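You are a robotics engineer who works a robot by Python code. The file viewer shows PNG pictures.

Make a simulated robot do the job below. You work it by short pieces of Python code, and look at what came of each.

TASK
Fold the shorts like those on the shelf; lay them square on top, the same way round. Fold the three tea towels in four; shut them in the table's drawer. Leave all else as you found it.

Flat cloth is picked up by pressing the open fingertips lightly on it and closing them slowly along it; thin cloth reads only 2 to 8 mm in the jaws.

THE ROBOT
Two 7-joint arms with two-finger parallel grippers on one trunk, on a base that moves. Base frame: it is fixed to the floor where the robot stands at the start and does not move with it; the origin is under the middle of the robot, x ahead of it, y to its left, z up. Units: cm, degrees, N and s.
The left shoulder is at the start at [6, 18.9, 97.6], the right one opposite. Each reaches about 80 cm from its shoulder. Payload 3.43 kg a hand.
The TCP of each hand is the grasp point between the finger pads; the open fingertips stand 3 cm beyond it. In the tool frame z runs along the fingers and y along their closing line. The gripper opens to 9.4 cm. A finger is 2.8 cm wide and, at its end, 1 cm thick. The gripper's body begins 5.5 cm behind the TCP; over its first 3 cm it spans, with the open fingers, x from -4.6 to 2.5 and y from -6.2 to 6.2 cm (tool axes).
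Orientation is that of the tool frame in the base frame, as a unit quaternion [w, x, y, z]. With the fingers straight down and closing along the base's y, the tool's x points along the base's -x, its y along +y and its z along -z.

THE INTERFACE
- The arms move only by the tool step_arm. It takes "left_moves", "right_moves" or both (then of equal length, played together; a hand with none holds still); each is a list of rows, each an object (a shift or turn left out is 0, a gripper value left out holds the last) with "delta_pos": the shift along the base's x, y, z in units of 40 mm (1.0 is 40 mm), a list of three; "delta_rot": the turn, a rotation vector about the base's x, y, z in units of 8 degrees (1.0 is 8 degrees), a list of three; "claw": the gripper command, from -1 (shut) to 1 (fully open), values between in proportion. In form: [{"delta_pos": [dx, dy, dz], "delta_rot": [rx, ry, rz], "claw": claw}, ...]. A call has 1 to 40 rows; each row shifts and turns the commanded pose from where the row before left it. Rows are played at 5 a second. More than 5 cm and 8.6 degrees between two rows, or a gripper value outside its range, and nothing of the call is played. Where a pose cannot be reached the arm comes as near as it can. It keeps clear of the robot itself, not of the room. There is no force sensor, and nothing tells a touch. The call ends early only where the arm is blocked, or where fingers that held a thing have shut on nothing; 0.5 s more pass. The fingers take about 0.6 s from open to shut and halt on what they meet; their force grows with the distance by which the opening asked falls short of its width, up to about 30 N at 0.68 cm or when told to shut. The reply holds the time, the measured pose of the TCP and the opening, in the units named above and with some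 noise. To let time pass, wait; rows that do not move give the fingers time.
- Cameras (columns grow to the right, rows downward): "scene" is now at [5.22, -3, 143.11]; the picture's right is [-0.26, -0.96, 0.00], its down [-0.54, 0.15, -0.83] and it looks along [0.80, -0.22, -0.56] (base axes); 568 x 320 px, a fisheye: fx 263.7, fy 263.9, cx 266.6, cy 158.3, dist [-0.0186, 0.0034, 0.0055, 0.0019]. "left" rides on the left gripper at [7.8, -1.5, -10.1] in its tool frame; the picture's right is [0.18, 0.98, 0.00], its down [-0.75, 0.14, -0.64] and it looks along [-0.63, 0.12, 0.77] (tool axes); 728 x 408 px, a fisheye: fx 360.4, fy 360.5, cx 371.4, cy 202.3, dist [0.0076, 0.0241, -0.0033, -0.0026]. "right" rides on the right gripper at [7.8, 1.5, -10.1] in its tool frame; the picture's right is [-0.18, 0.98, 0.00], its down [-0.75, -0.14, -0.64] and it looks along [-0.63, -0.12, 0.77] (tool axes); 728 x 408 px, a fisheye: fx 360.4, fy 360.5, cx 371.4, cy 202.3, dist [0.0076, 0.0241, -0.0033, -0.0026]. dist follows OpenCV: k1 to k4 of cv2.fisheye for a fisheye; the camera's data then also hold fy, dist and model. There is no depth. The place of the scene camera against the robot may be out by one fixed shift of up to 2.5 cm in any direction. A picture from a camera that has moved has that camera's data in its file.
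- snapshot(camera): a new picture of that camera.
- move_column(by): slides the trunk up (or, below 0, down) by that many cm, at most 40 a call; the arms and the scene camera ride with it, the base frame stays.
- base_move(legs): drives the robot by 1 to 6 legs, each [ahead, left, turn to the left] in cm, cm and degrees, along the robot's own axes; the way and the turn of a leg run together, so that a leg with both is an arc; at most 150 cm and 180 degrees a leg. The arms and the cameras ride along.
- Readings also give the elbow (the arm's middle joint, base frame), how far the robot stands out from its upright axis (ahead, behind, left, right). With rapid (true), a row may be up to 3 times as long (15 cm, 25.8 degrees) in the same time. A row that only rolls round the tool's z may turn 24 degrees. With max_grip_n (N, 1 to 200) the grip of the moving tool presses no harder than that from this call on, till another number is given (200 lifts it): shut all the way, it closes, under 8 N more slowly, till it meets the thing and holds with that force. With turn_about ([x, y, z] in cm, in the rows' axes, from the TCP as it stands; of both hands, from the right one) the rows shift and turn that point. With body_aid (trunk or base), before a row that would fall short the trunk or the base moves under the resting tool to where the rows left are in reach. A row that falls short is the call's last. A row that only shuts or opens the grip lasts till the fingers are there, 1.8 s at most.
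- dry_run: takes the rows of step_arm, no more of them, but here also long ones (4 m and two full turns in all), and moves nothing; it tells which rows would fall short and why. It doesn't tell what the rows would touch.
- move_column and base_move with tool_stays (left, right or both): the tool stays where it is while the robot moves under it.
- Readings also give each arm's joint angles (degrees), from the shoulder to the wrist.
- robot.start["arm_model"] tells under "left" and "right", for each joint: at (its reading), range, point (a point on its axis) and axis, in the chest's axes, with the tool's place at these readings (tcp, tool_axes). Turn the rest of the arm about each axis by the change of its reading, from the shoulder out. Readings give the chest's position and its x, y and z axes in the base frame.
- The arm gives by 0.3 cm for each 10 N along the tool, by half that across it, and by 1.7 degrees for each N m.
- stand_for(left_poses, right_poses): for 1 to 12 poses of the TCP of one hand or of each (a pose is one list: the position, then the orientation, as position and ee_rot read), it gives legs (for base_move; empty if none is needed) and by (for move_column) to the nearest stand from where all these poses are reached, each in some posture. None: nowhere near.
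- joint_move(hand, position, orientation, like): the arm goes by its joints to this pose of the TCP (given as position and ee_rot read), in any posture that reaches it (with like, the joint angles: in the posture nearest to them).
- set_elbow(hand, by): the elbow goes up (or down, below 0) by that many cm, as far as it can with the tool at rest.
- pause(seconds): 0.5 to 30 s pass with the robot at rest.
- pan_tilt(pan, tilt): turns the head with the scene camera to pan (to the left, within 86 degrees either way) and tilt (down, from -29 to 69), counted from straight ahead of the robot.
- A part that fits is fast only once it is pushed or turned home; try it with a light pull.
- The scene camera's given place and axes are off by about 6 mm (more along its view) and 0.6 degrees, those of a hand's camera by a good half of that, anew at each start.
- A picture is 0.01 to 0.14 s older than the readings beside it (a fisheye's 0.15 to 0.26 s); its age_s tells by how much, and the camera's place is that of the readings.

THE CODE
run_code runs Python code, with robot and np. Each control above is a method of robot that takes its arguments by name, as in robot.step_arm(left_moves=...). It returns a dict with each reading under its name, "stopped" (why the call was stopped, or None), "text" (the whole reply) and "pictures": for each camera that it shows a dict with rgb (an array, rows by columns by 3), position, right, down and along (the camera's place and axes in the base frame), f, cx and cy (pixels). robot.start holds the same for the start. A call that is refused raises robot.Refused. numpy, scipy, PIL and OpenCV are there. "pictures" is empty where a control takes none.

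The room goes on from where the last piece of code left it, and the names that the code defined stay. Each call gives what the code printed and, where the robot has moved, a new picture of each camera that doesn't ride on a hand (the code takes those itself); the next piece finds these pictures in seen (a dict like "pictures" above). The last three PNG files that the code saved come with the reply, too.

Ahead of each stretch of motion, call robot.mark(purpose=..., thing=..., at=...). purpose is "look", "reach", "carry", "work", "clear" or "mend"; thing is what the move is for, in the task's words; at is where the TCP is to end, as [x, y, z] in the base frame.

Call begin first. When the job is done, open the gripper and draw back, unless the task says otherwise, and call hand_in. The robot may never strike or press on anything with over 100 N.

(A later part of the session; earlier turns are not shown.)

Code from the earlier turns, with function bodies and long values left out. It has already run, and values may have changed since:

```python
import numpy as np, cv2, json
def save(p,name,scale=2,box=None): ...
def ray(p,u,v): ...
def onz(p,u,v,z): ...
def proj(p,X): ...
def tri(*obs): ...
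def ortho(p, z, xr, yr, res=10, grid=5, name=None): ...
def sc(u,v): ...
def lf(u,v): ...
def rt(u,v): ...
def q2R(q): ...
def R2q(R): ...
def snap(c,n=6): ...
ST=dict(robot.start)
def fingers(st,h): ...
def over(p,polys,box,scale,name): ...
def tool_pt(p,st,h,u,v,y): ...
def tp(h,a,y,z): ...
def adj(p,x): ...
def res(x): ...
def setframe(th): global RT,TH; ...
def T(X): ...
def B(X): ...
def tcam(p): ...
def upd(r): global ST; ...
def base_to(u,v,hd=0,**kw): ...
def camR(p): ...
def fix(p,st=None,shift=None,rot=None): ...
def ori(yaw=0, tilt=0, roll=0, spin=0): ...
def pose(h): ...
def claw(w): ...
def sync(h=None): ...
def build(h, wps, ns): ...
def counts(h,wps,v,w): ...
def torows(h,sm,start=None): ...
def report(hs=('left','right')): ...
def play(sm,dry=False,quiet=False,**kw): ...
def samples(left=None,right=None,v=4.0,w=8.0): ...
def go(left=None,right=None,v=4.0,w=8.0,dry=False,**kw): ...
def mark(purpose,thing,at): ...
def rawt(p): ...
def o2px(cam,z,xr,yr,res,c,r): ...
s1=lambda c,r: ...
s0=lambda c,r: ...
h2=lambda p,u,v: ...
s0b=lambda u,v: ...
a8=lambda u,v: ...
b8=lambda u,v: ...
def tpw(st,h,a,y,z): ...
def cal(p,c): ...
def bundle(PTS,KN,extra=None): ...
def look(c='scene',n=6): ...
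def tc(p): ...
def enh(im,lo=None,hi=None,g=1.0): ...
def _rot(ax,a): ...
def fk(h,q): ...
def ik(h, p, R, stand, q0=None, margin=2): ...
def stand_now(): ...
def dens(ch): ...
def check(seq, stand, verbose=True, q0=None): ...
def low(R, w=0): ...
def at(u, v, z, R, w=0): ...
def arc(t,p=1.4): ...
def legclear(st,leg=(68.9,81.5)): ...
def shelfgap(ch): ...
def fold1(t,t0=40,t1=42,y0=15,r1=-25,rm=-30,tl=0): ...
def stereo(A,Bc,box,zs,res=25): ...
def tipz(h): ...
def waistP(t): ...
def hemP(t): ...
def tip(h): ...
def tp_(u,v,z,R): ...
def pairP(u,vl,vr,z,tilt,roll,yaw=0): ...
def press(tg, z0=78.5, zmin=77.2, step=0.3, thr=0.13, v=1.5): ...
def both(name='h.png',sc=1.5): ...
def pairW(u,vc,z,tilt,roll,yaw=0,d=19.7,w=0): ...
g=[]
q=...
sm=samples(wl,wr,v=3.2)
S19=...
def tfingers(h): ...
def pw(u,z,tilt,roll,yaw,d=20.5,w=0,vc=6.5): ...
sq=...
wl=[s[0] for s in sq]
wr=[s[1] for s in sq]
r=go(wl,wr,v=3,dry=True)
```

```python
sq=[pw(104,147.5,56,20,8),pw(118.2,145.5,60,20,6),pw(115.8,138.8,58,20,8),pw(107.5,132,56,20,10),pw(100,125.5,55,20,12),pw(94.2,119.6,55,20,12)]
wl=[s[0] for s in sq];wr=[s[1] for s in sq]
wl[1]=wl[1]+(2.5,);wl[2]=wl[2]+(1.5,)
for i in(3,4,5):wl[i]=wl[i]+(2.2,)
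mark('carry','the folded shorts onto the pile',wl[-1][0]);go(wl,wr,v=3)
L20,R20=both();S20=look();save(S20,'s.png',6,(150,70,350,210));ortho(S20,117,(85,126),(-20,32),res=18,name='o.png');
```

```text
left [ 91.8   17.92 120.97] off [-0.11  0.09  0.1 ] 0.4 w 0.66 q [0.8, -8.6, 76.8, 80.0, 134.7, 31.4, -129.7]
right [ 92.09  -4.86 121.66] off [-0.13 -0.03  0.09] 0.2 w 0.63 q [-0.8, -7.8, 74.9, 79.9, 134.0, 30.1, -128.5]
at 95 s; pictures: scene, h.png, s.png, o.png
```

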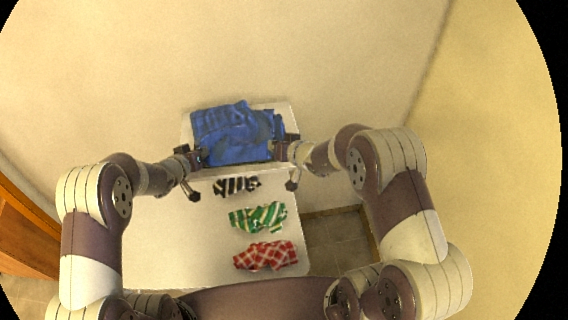

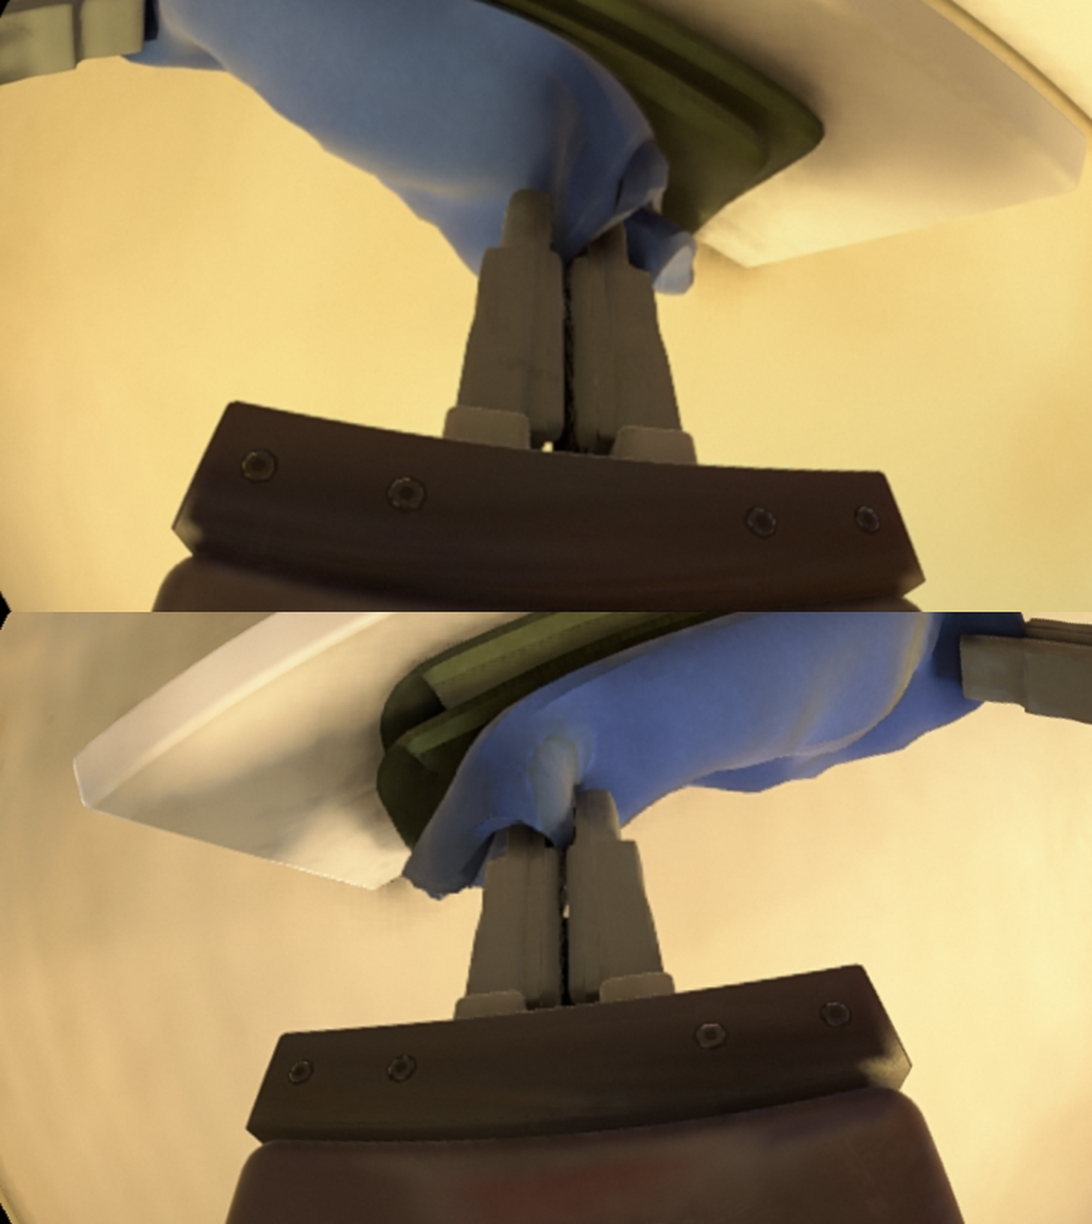

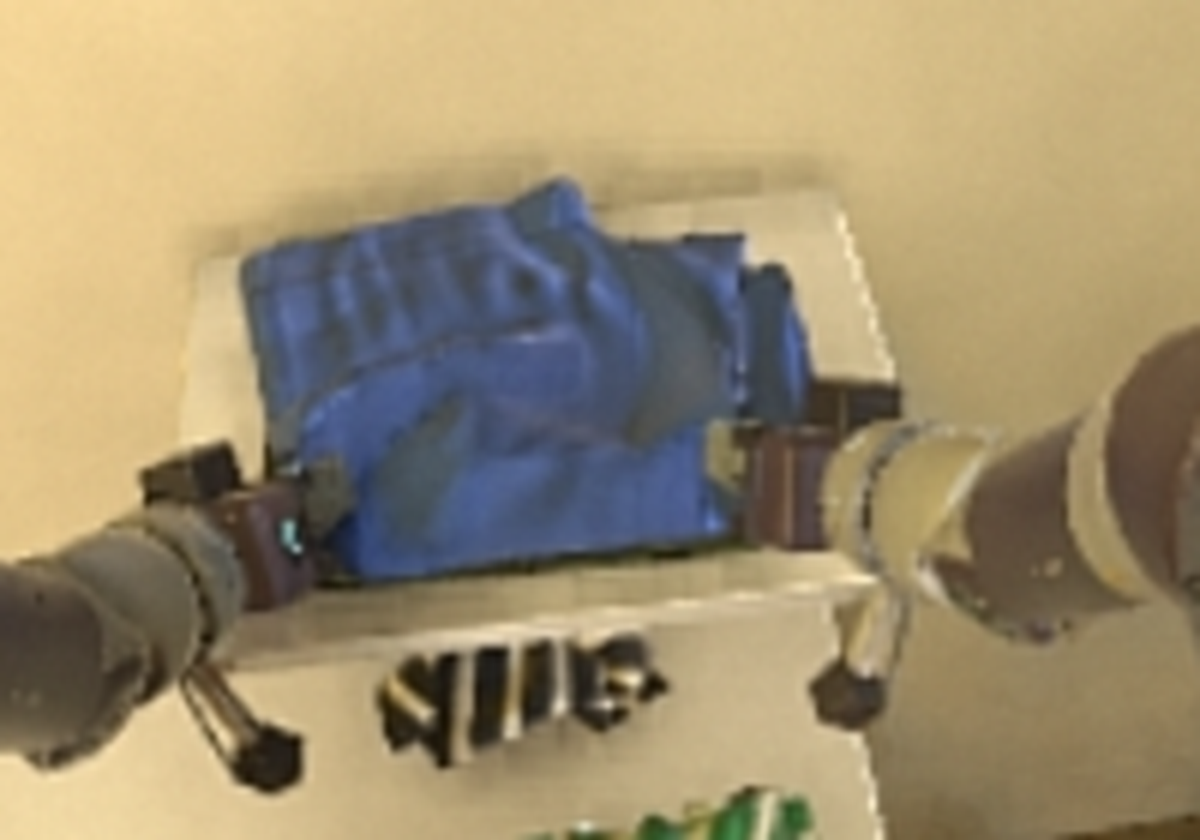

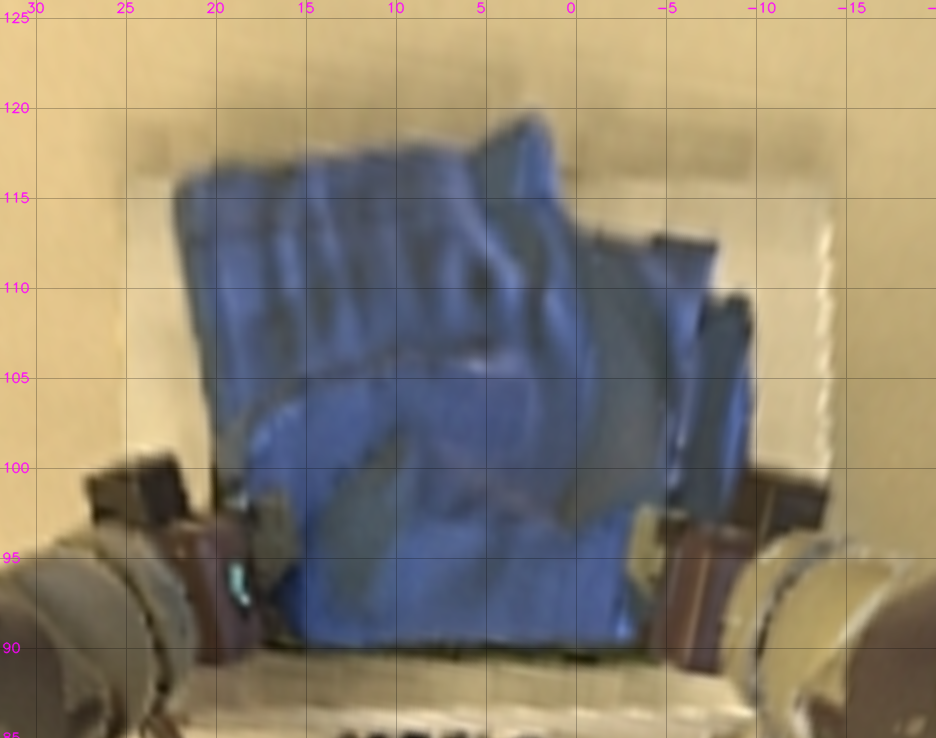

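```python
a=pw(94.3,118.6,55,22,14,d=21,w=0);b=pw(94.3,118.6,55,22,16,d=22.5,w=3.5);c=pw(92.5,119.6,55,22,16,d=31,w=4);d=pw(84,126,55,15,10,d=42,w=6)
wl=[a[0],b[0]+(None,3),c[0]+(1.5,),d[0]];wr=[a[1],b[1],c[1],d[1]]
r=go(wl,wr,v=3,dry=True)
if 'short' not in r['text']:
    go(wl[:1],wr[:1],quiet=True);mark('clear','the folded shorts',wl[-1][0]);go(wl[1:],wr[1:],v=3)
    L21,R21=both();S21=look();save(S21,'s.png',7,(160,80,330,200));ortho(S21,117,(85,126),(-20,32),res=18,name='o.png');
```

```text
dry 12 every row is in reach
left [ 81.39  28.48 127.47] off [-0.27  0.12  0.16] 0.3 w 6.02 q [24.7, -16.6, 50.8, 119.9, 116.6, 40.8, -133.6]
right [ 81.61 -15.26 128.19] off [-0.34  0.1   0.18] 0.3 w 6.02 q [22.4, -18.3, 51.6, 118.1, 114.9, 39.1, -130.6]
at 98 s; pictures: scene, h.png, s.png, o.png
```

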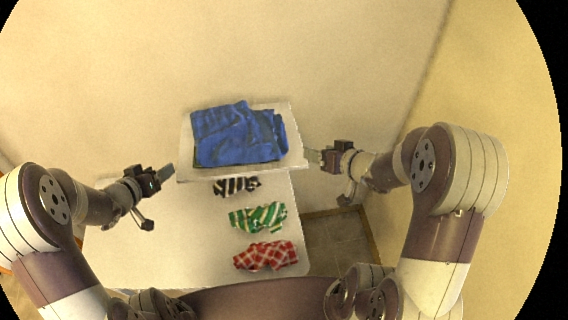

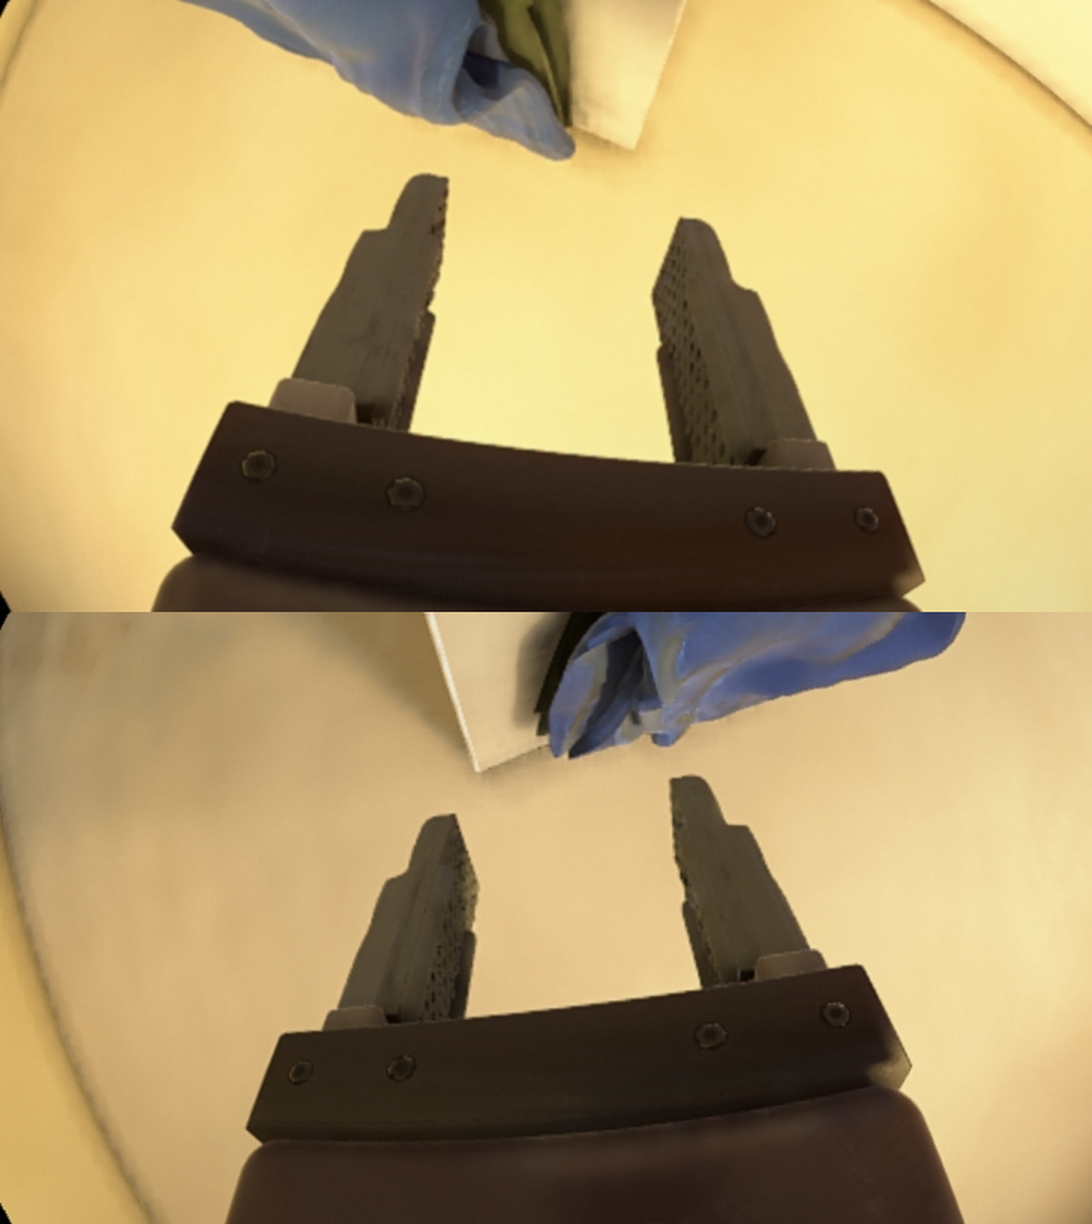

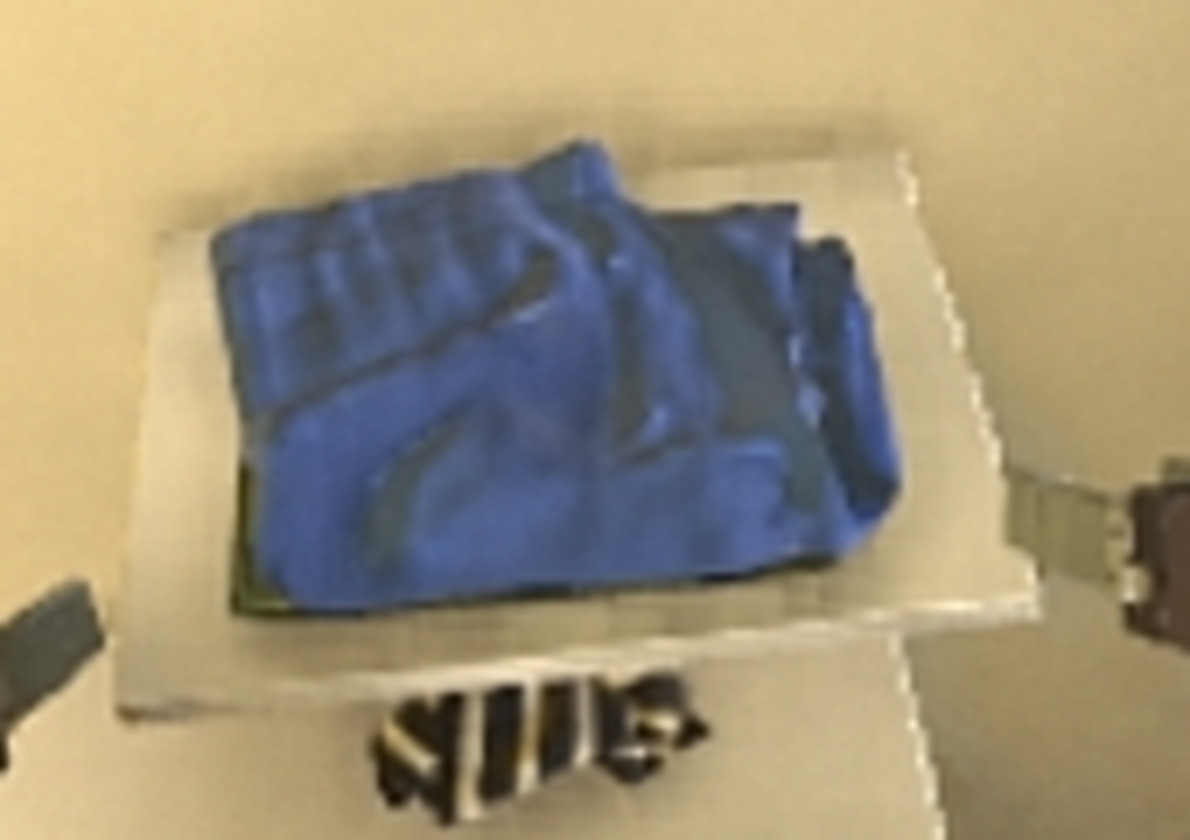

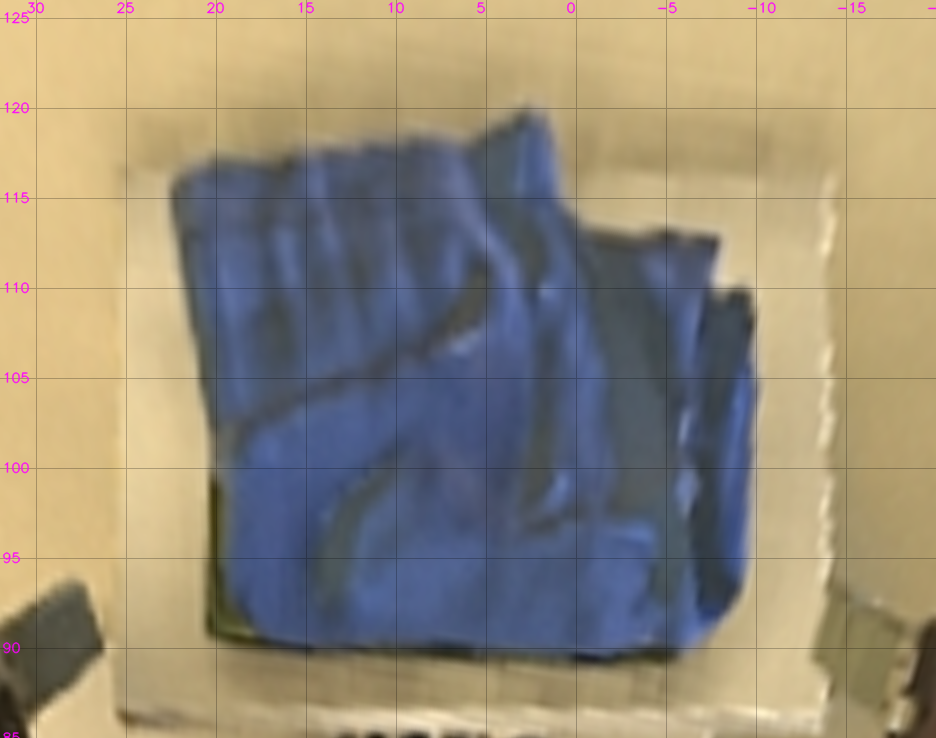

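```python
save(enh(L21['rgb'],10,200),'a.png',4,(100,0,460,130));save(enh(R21['rgb'],10,200),'b.png',4,(290,0,660,130))
def onv(p,u,v,y):
    o,d=ray(p,u,v);return (o+d*(y-o[1])/d[1]).round(1)
def onu(p,u,v,x):
    o,d=ray(p,u,v);return (o+d*(x-o[0])/d[0]).round(1)
print(L21['position'].round(1),R21['position'].round(1))
for uv in[(460,122),(452,85),(478,22),(572,155),(530,75)]:
    print(uv,[onv(L21,uv[0]/1.5,uv[1]/1.5,y).tolist() for y in(19,20,22)])
for uv in[(640,640-612),(655,705-612),(560,750-612),(610,620-612)]:
    print(uv,[onv(R21,uv[0]/1.5,uv[1]/1.5,y).tolist() for y in(-5,-6.5,-9)])
```

```text
[ 69.2  28.9 126.6] [ 68.5 -16.3 127.8]
(460, 122) [[97.1, 19.0, 121.2], [94.3, 20.0, 121.7], [88.7, 22.0, 122.8]]
(452, 85) [[93.7, 19.0, 120.3], [91.2, 20.0, 120.9], [86.3, 22.0, 122.2]]
(478, 22) [[92.9, 19.0, 117.0], [90.5, 20.0, 118.0], [85.7, 22.0, 119.9]]
(572, 155) [[146.7, 19.0, 110.0], [138.9, 20.0, 111.6], [123.3, 22.0, 115.0]]
(530, 75) [[106.0, 19.0, 114.3], [102.3, 20.0, 115.6], [94.9, 22.0, 118.0]]
(640, 28) [[95.1, -5.0, 116.9], [91.6, -6.5, 118.4], [85.7, -9.0, 120.8]]
(655, 93) [[97.5, -5.0, 120.1], [93.6, -6.5, 121.2], [87.2, -9.0, 122.9]]
(560, 138) [[132.5, -5.0, 112.1], [124.0, -6.5, 114.2], [109.8, -9.0, 117.7]]
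(610, 8) [[97.8, -5.0, 114.0], [93.9, -6.5, 115.8], [87.4, -9.0, 118.9]]
at 98 s; pictures: a.png, b.png
```

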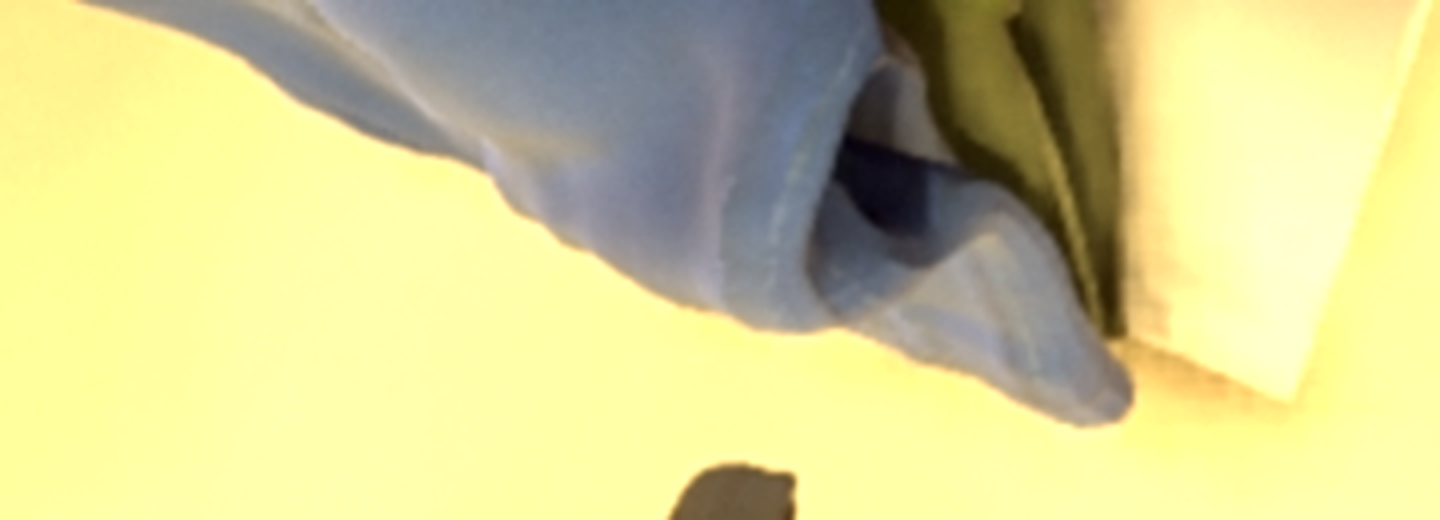

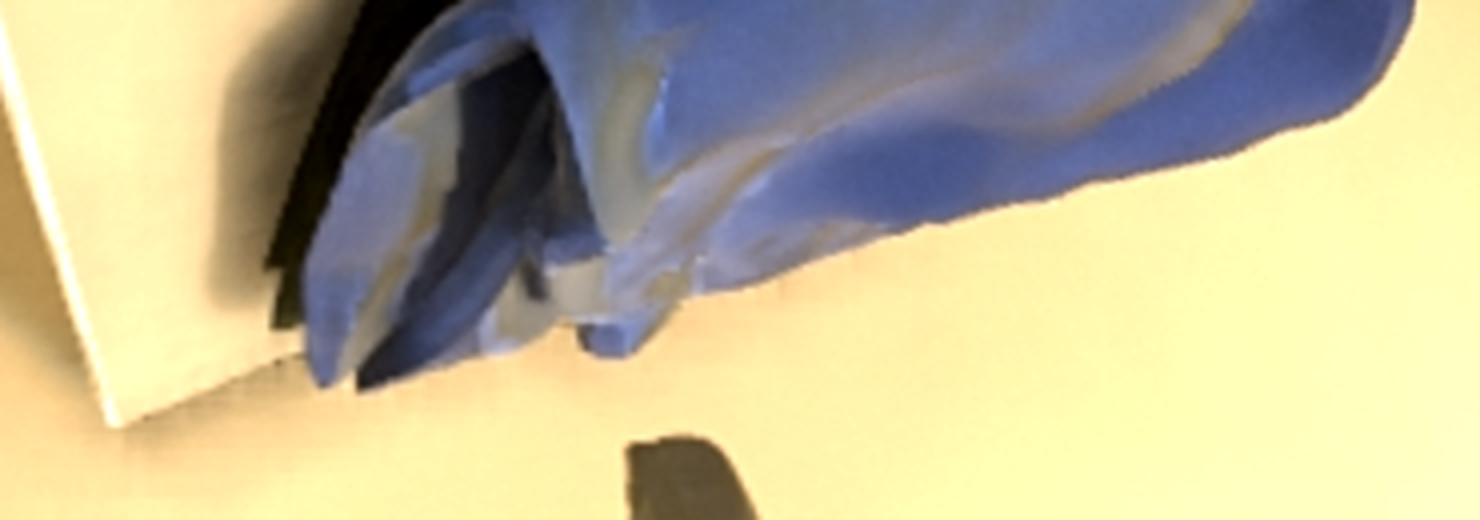

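```python
Rl=ori(-20,45,roll=-8)
wl=[(at(100,26,124,ori(-18,50,roll=-10),5.5),ori(-18,50,roll=-10),5.5),(at(112,22,120.5,Rl,5.5),Rl,5.5)]
r=go(left=wl+[(at(113.5,21.3,115.8,Rl,5.5),Rl,5.5),(at(116.5,19.7,116.5,Rl,0),Rl,0)],v=3,dry=True)
print(at(113.5,21.3,115.8,Rl,5.5)+Rl.apply([7.8,-1.5,-10.1]))
if 'short' not in r['text']:
    mark('reach','the waist corner of the folded shorts',wl[-1][0]);go(left=wl,v=3.5)
    L22=look('left');save(L22,'l.png');ortho(L22,117,(104,124),(8,30),res=35,grid=2,name='o.png')
```

```text
dry 15 every row is in reach
[ 99.28307426  25.44885366 121.22216807]
left [109.94  23.16 124.2 ] off [-0.17  0.16  0.1 ] 0.3 w 5.42 q [5.7, 52.4, 2.6, 69.2, 58.2, 27.4, -68.2]
at 101 s; pictures: scene, l.png, o.png
```

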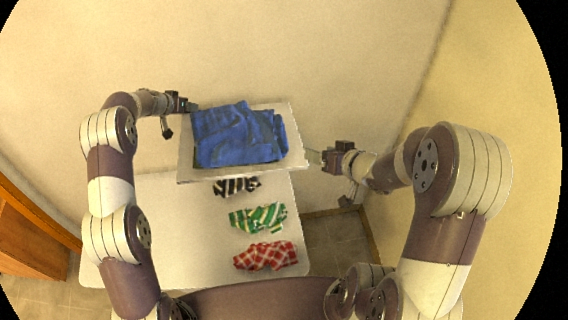

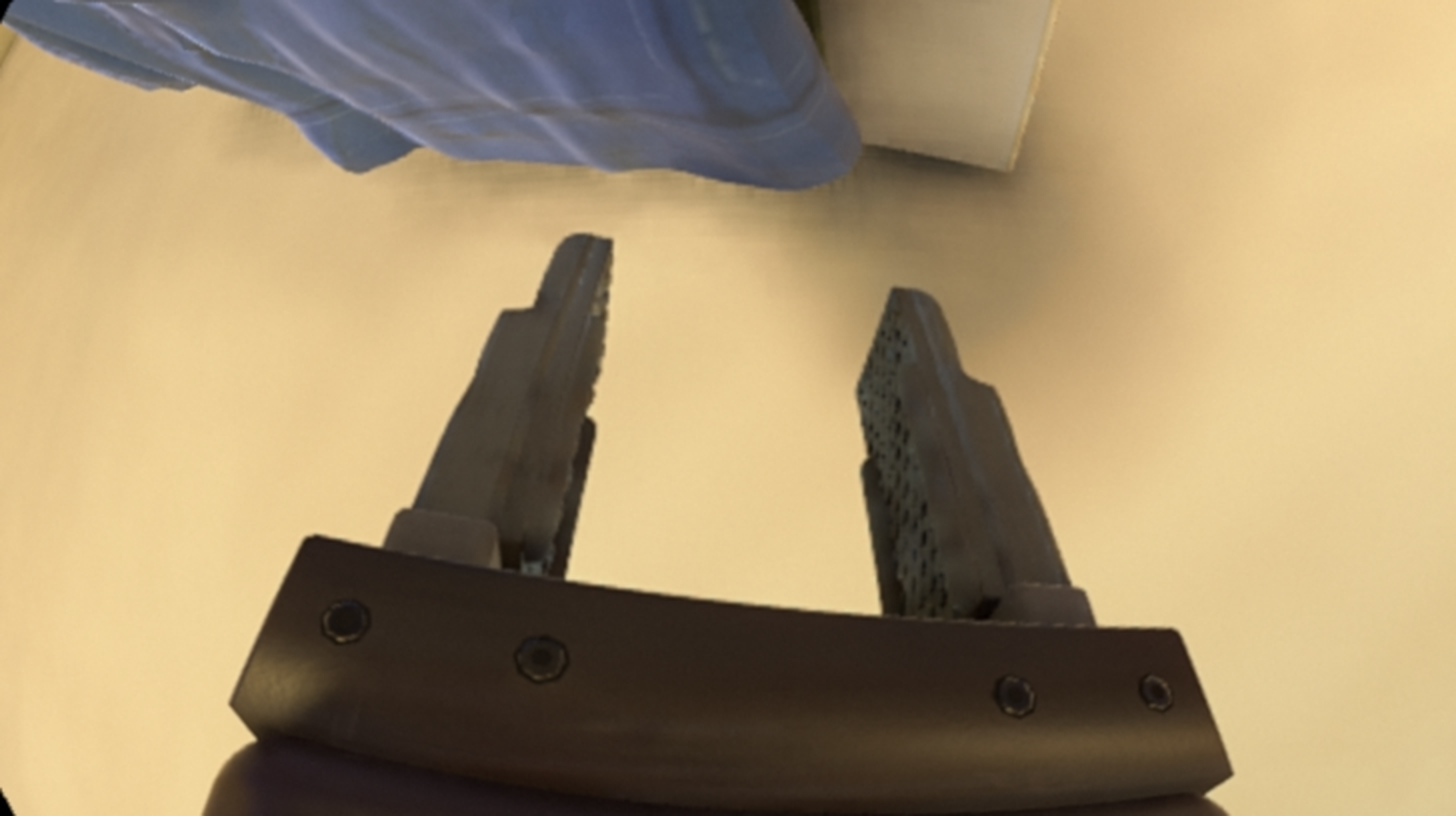

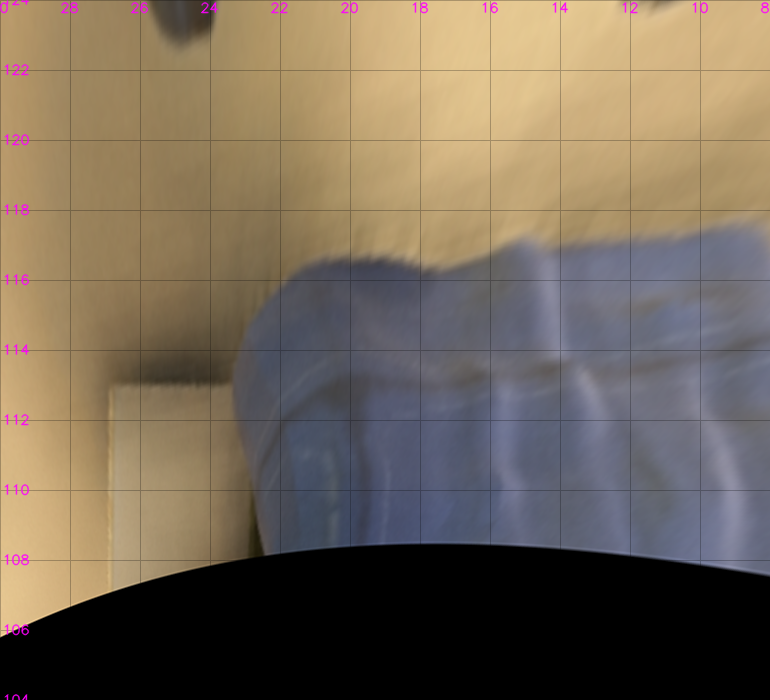

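```python
go(left=[(at(113.8,21.6,115.6,Rl,5.5),Rl,5.5,1.5),(at(113.8,21.1,115.7,Rl,.8),Rl,.8,None,6),(None,None,0,None,1)])
w=ST['left_gripper_width']
L23=look('left');save(L23,'l0.png',1.3)
if .3<w<1.9:
    tgt=at(116.6,19.9,116.5,Rl,.8);mark('work','draw the folded shorts flat',tgt)
    go(left=[(at(114.2,21.0,116.6,Rl,.8),Rl,0,.8),(tgt,Rl,0,.8)])
    S23=look();ortho(S23,117,(85,126),(-20,32),res=18,name='o.png');R23=look('right');save(enh(R23['rgb'],10,200),'b.png',3,(290,0,700,130))
```

```text
left [111.89  22.18 119.05] off [-0.02  0.08  0.07] 0.4 w 0.21 q [4.5, 61.1, 3.2, 61.5, 60.3, 25.9, -69.6]
at 105 s; pictures: scene, l0.png
```

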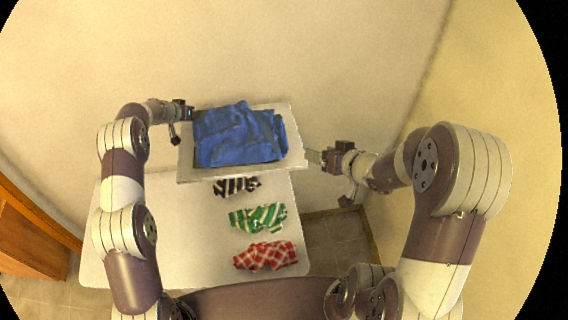

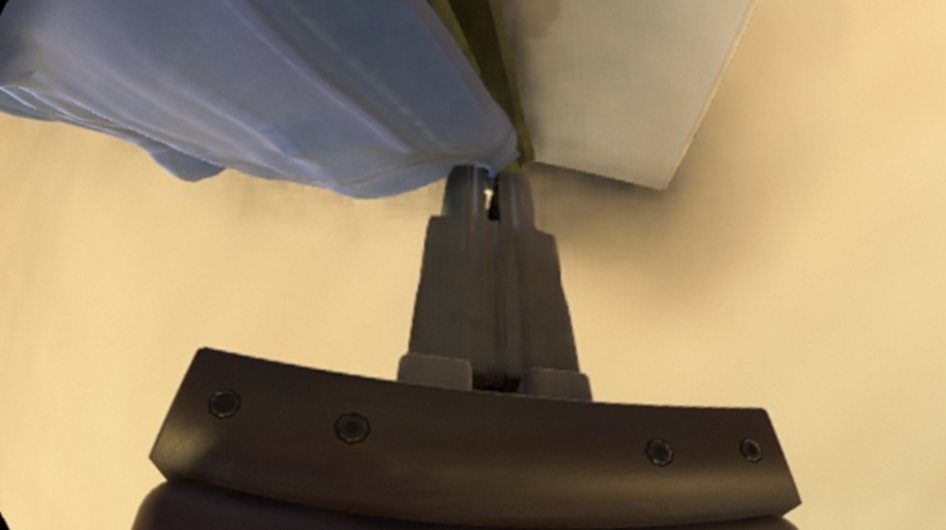

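```python
save(enh(L23['rgb'],20,200),'a.png',7,(280,60,460,200))
S23=look();ortho(S23,117,(85,126),(-20,32),res=18,name='o.png');print(tip('left'),tipz('left'))
```

```text
[113.77163458  21.17446807 116.94532936] 115.80809356861829
at 105 s; pictures: a.png, o.png
```

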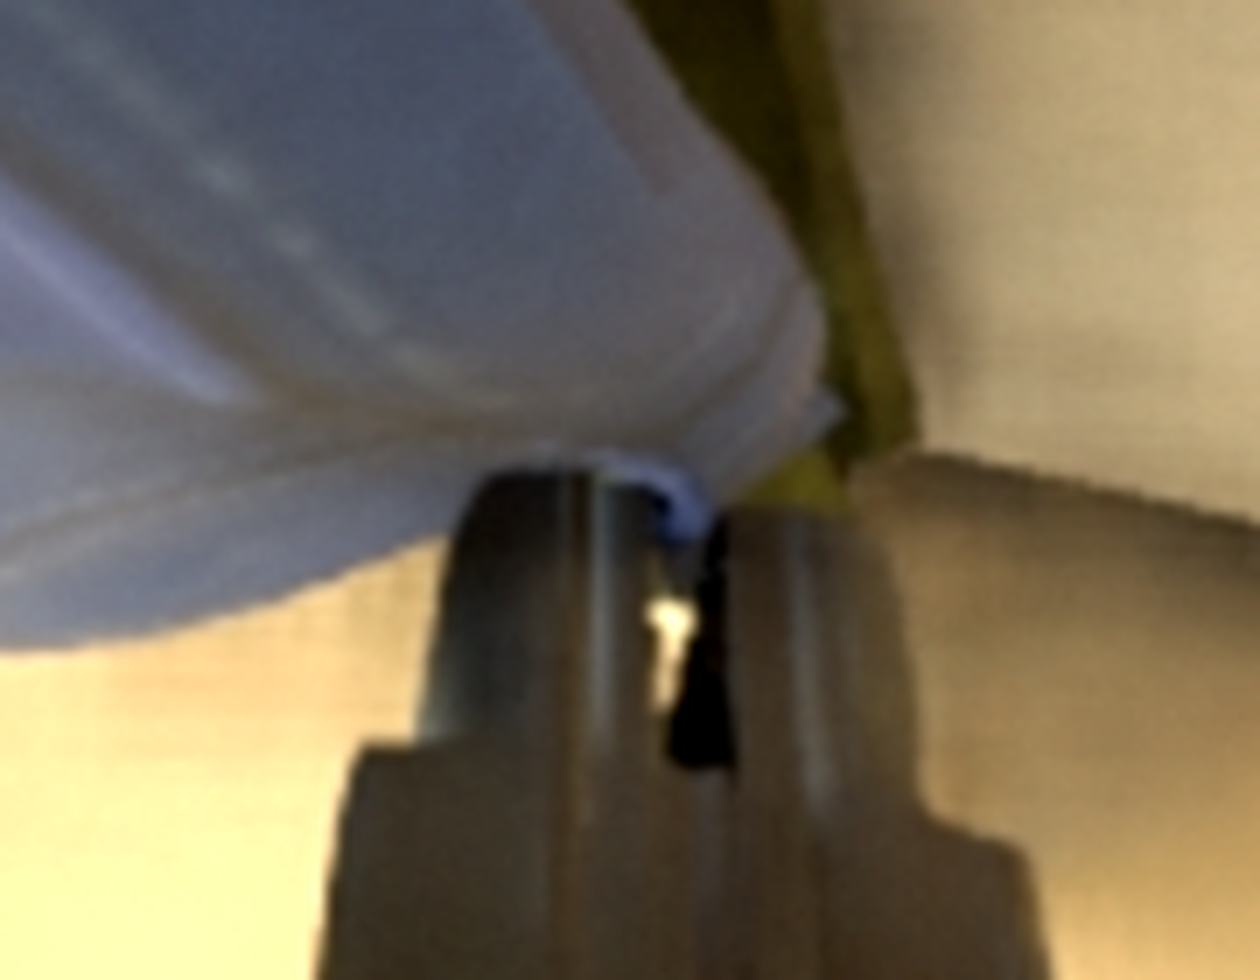

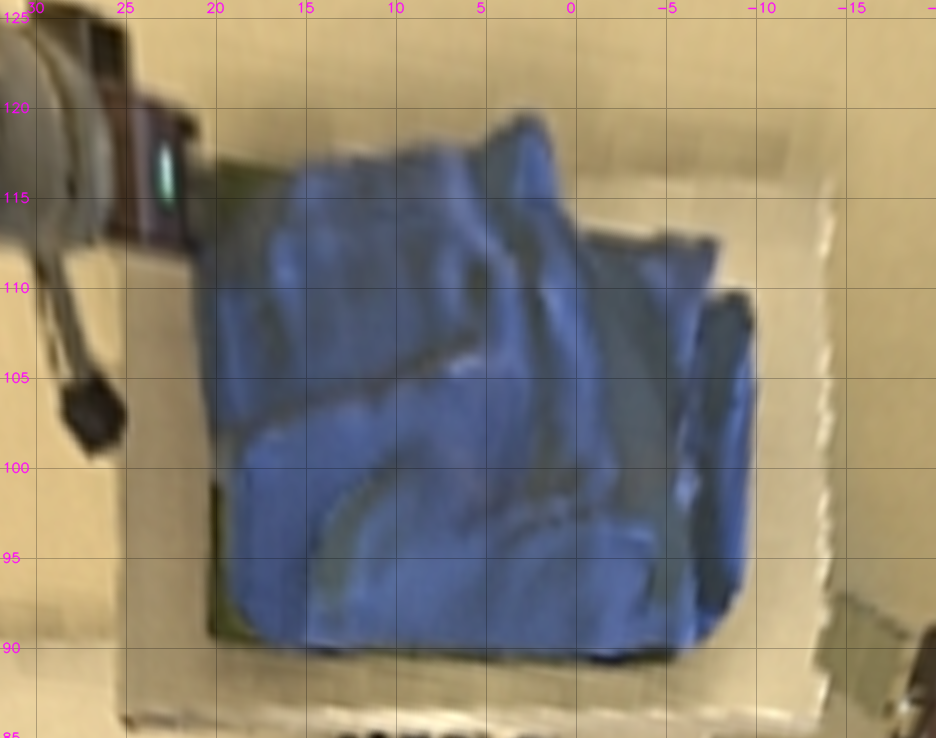

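```python
tgt=at(117.8,20.2,116.6,Rl,.2);mark('work','draw the folded shorts flat',tgt)
go(left=[(at(114.3,21.0,116.7,Rl,.2),Rl,0,.8),(tgt,Rl,0,.7)])
S24=look();ortho(S24,117,(85,126),(-20,32),res=18,name='o.png');R24=look('right');save(enh(R24['rgb'],10,200),'b.png',3,(290,0,700,130));L24=look('left');save(L24,'l.png',1.5)
```

```text
left [115.84  21.3  119.88] off [-0.07  0.09  0.05] 0.1 w 0.21 q [3.3, 74.6, -6.2, 45.0, 42.5, 32.7, -48.9]
at 107 s; pictures: scene, o.png, b.png, l.png
```

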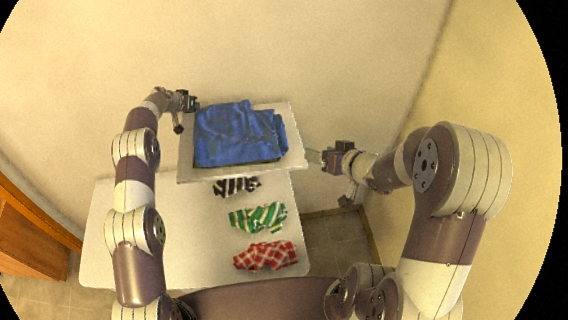

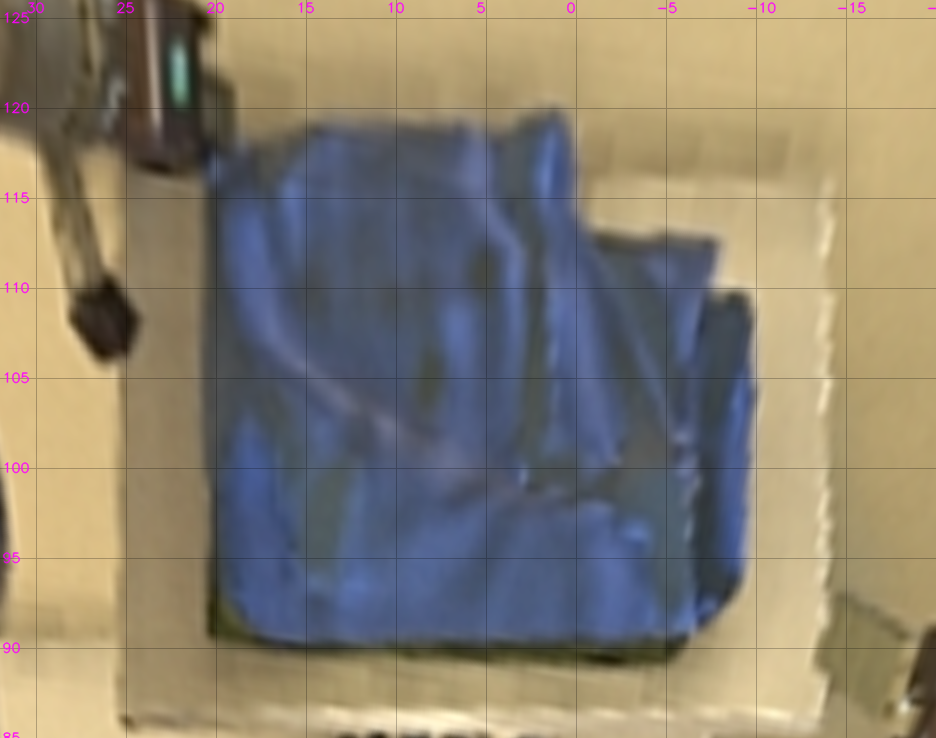

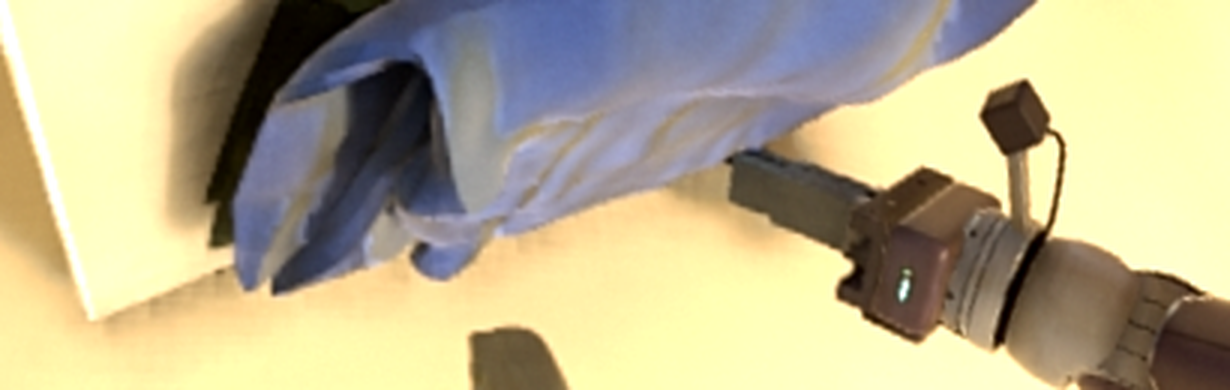

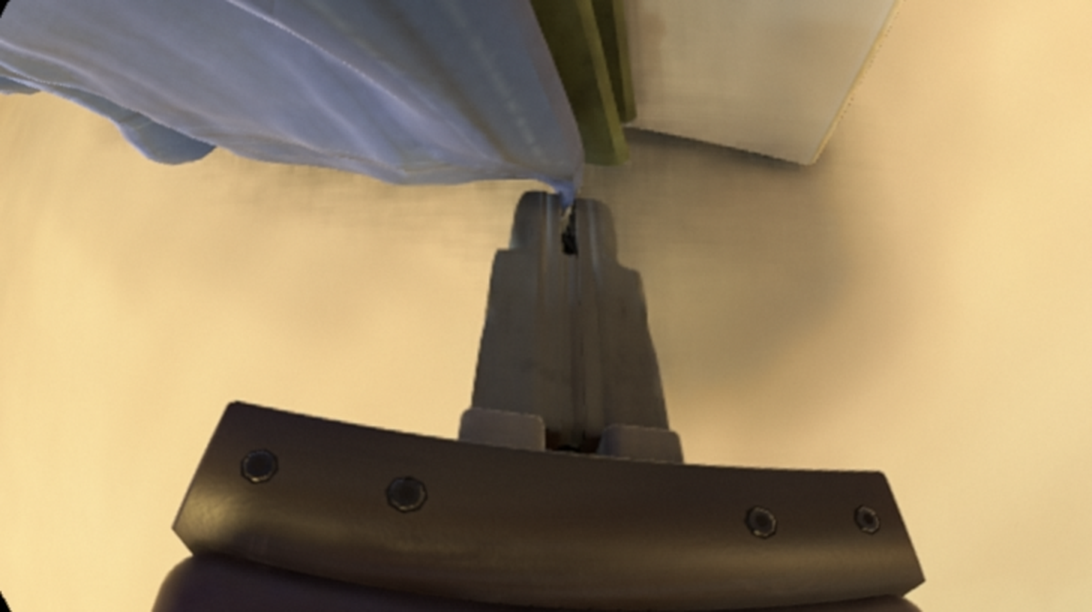

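```python
go(left=[(at(118.7,20.3,116.2,Rl,.2),Rl,0,.7)],quiet=True)
Rb=ori(-15,50,roll=-10);mark('clear','the folded shorts',[88,30,128])
go(left=[(at(118.7,20.6,116.6,Rl,3),Rl,3,None,3),(at(116,23,122,Rl,4),Rl,4,2.5),(tp_(90,29,128,Rb),Rb,5)])
S25=look();ortho(S25,117,(85,126),(-20,32),res=18,name='o.png');R25=look('right');save(enh(R25['rgb'],10,200),'b.png',3,(290,0,700,130));L25=look('left');save(L25,'l.png',1.5)
```

```text
left [ 87.85  29.98 129.92] off [-0.02  0.06  0.02] 0.1 w 5.0 q [21.8, 7.3, 17.2, 120.9, 99.9, 33.4, -120.8]
at 111 s; pictures: scene, o.png, b.png, l.png
```

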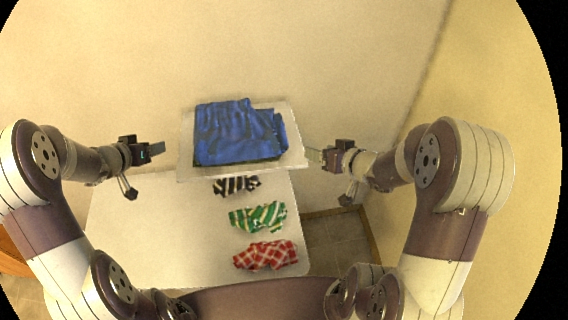

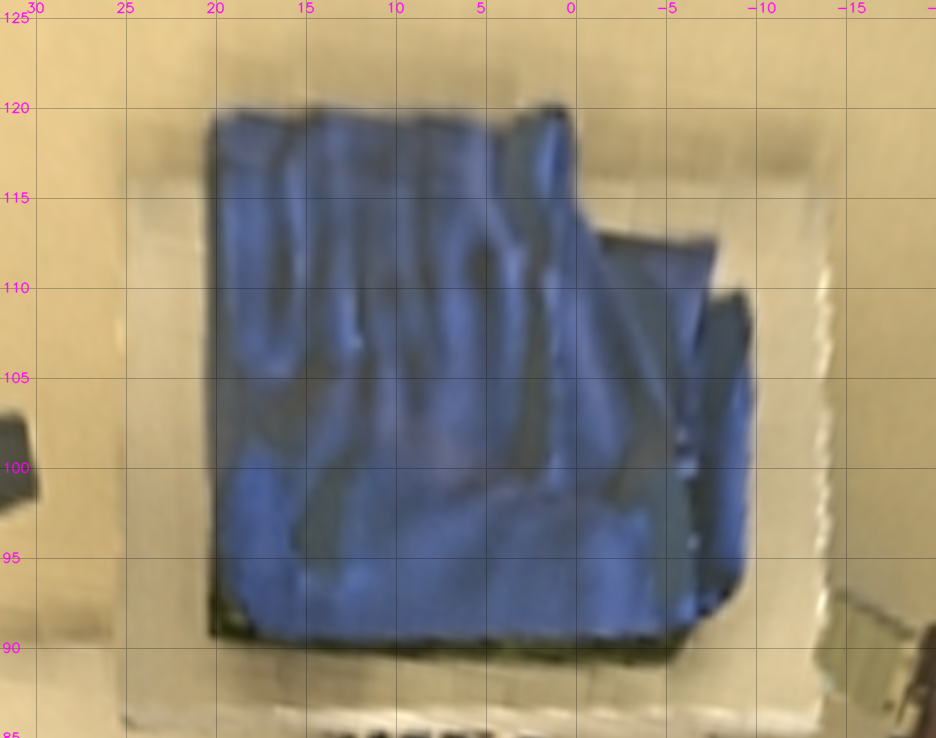

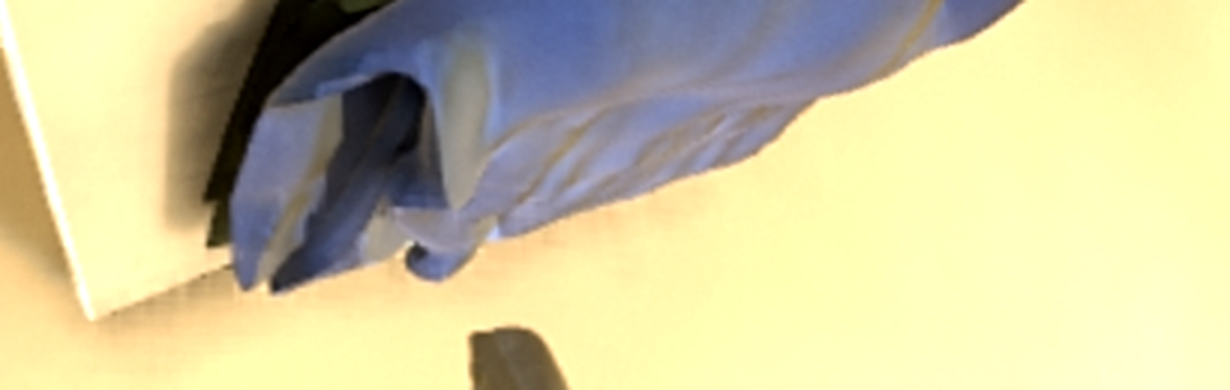

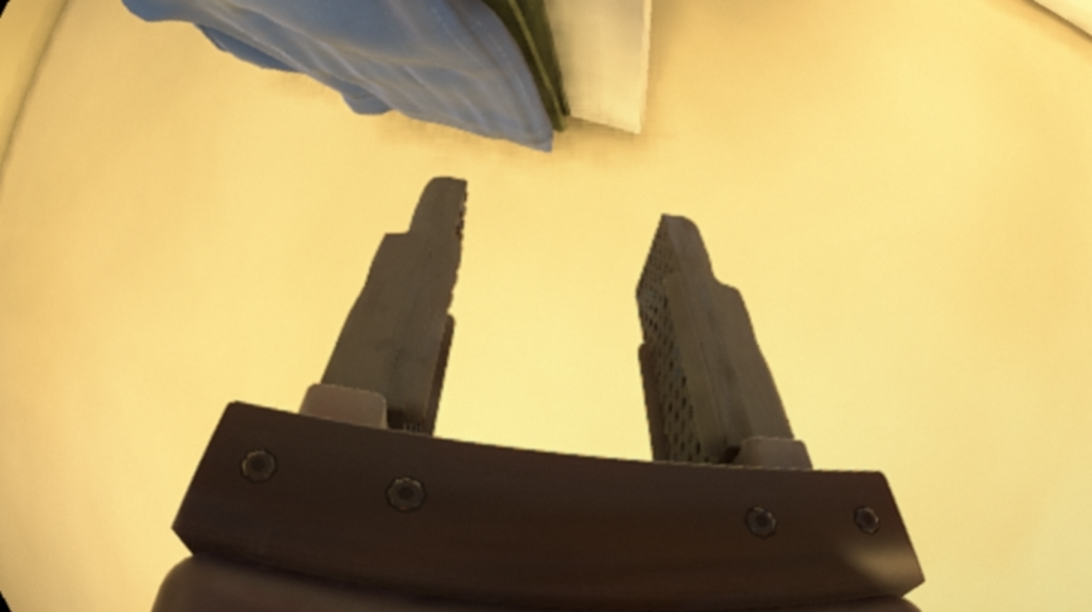

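```python
Rr=ori(-20,8);Rl=ori(-20,25)
pr=tp_(76,8,92,Rr);pl=tp_(82,52,98,Rl)
mark('reach','the red tea towel',pr)
base_to(39,30);upd(robot.move_column(by=-15));sync();print(stand_now())
wl=[(tp_(86,53,104,ori(-20,32,roll=-10)),ori(-20,32,roll=-10),5),(pl,Rl,5)];wr=[(tp_(80,8,102,ori(0,20,roll=12)),ori(0,20,roll=12),6),(pr,Rr,6)]
r=go(wl,wr,dry=True)
if 'short' not in r['text']:
    go(wl,wr);R26=look('right');save(R26,'r.png');S26=look();save(S26,'s.png',5,(230,130,450,290))
```

```text
base [38.7 30.3  0. ] 0.3 None
(np.float64(38.91372158658951), np.float64(30.27575221660723), np.float64(0.203731980884333), np.float64(119.65))
dry 9 every row is in reach
left [ 80.78  52.46 100.71] off [-0.03  0.03 -0.01] 0.2 w 5.0 q [12.6, 10.4, 34.4, 116.5, 101.8, 13.7, -132.5]
right [75.47  8.07 94.94] off [-0.14 -0.07 -0.03] 0.3 w 6.02 q [5.2, 25.5, 23.2, 123.9, 87.1, -1.9, -72.1]
at 118 s; pictures: scene, r.png, s.png
```

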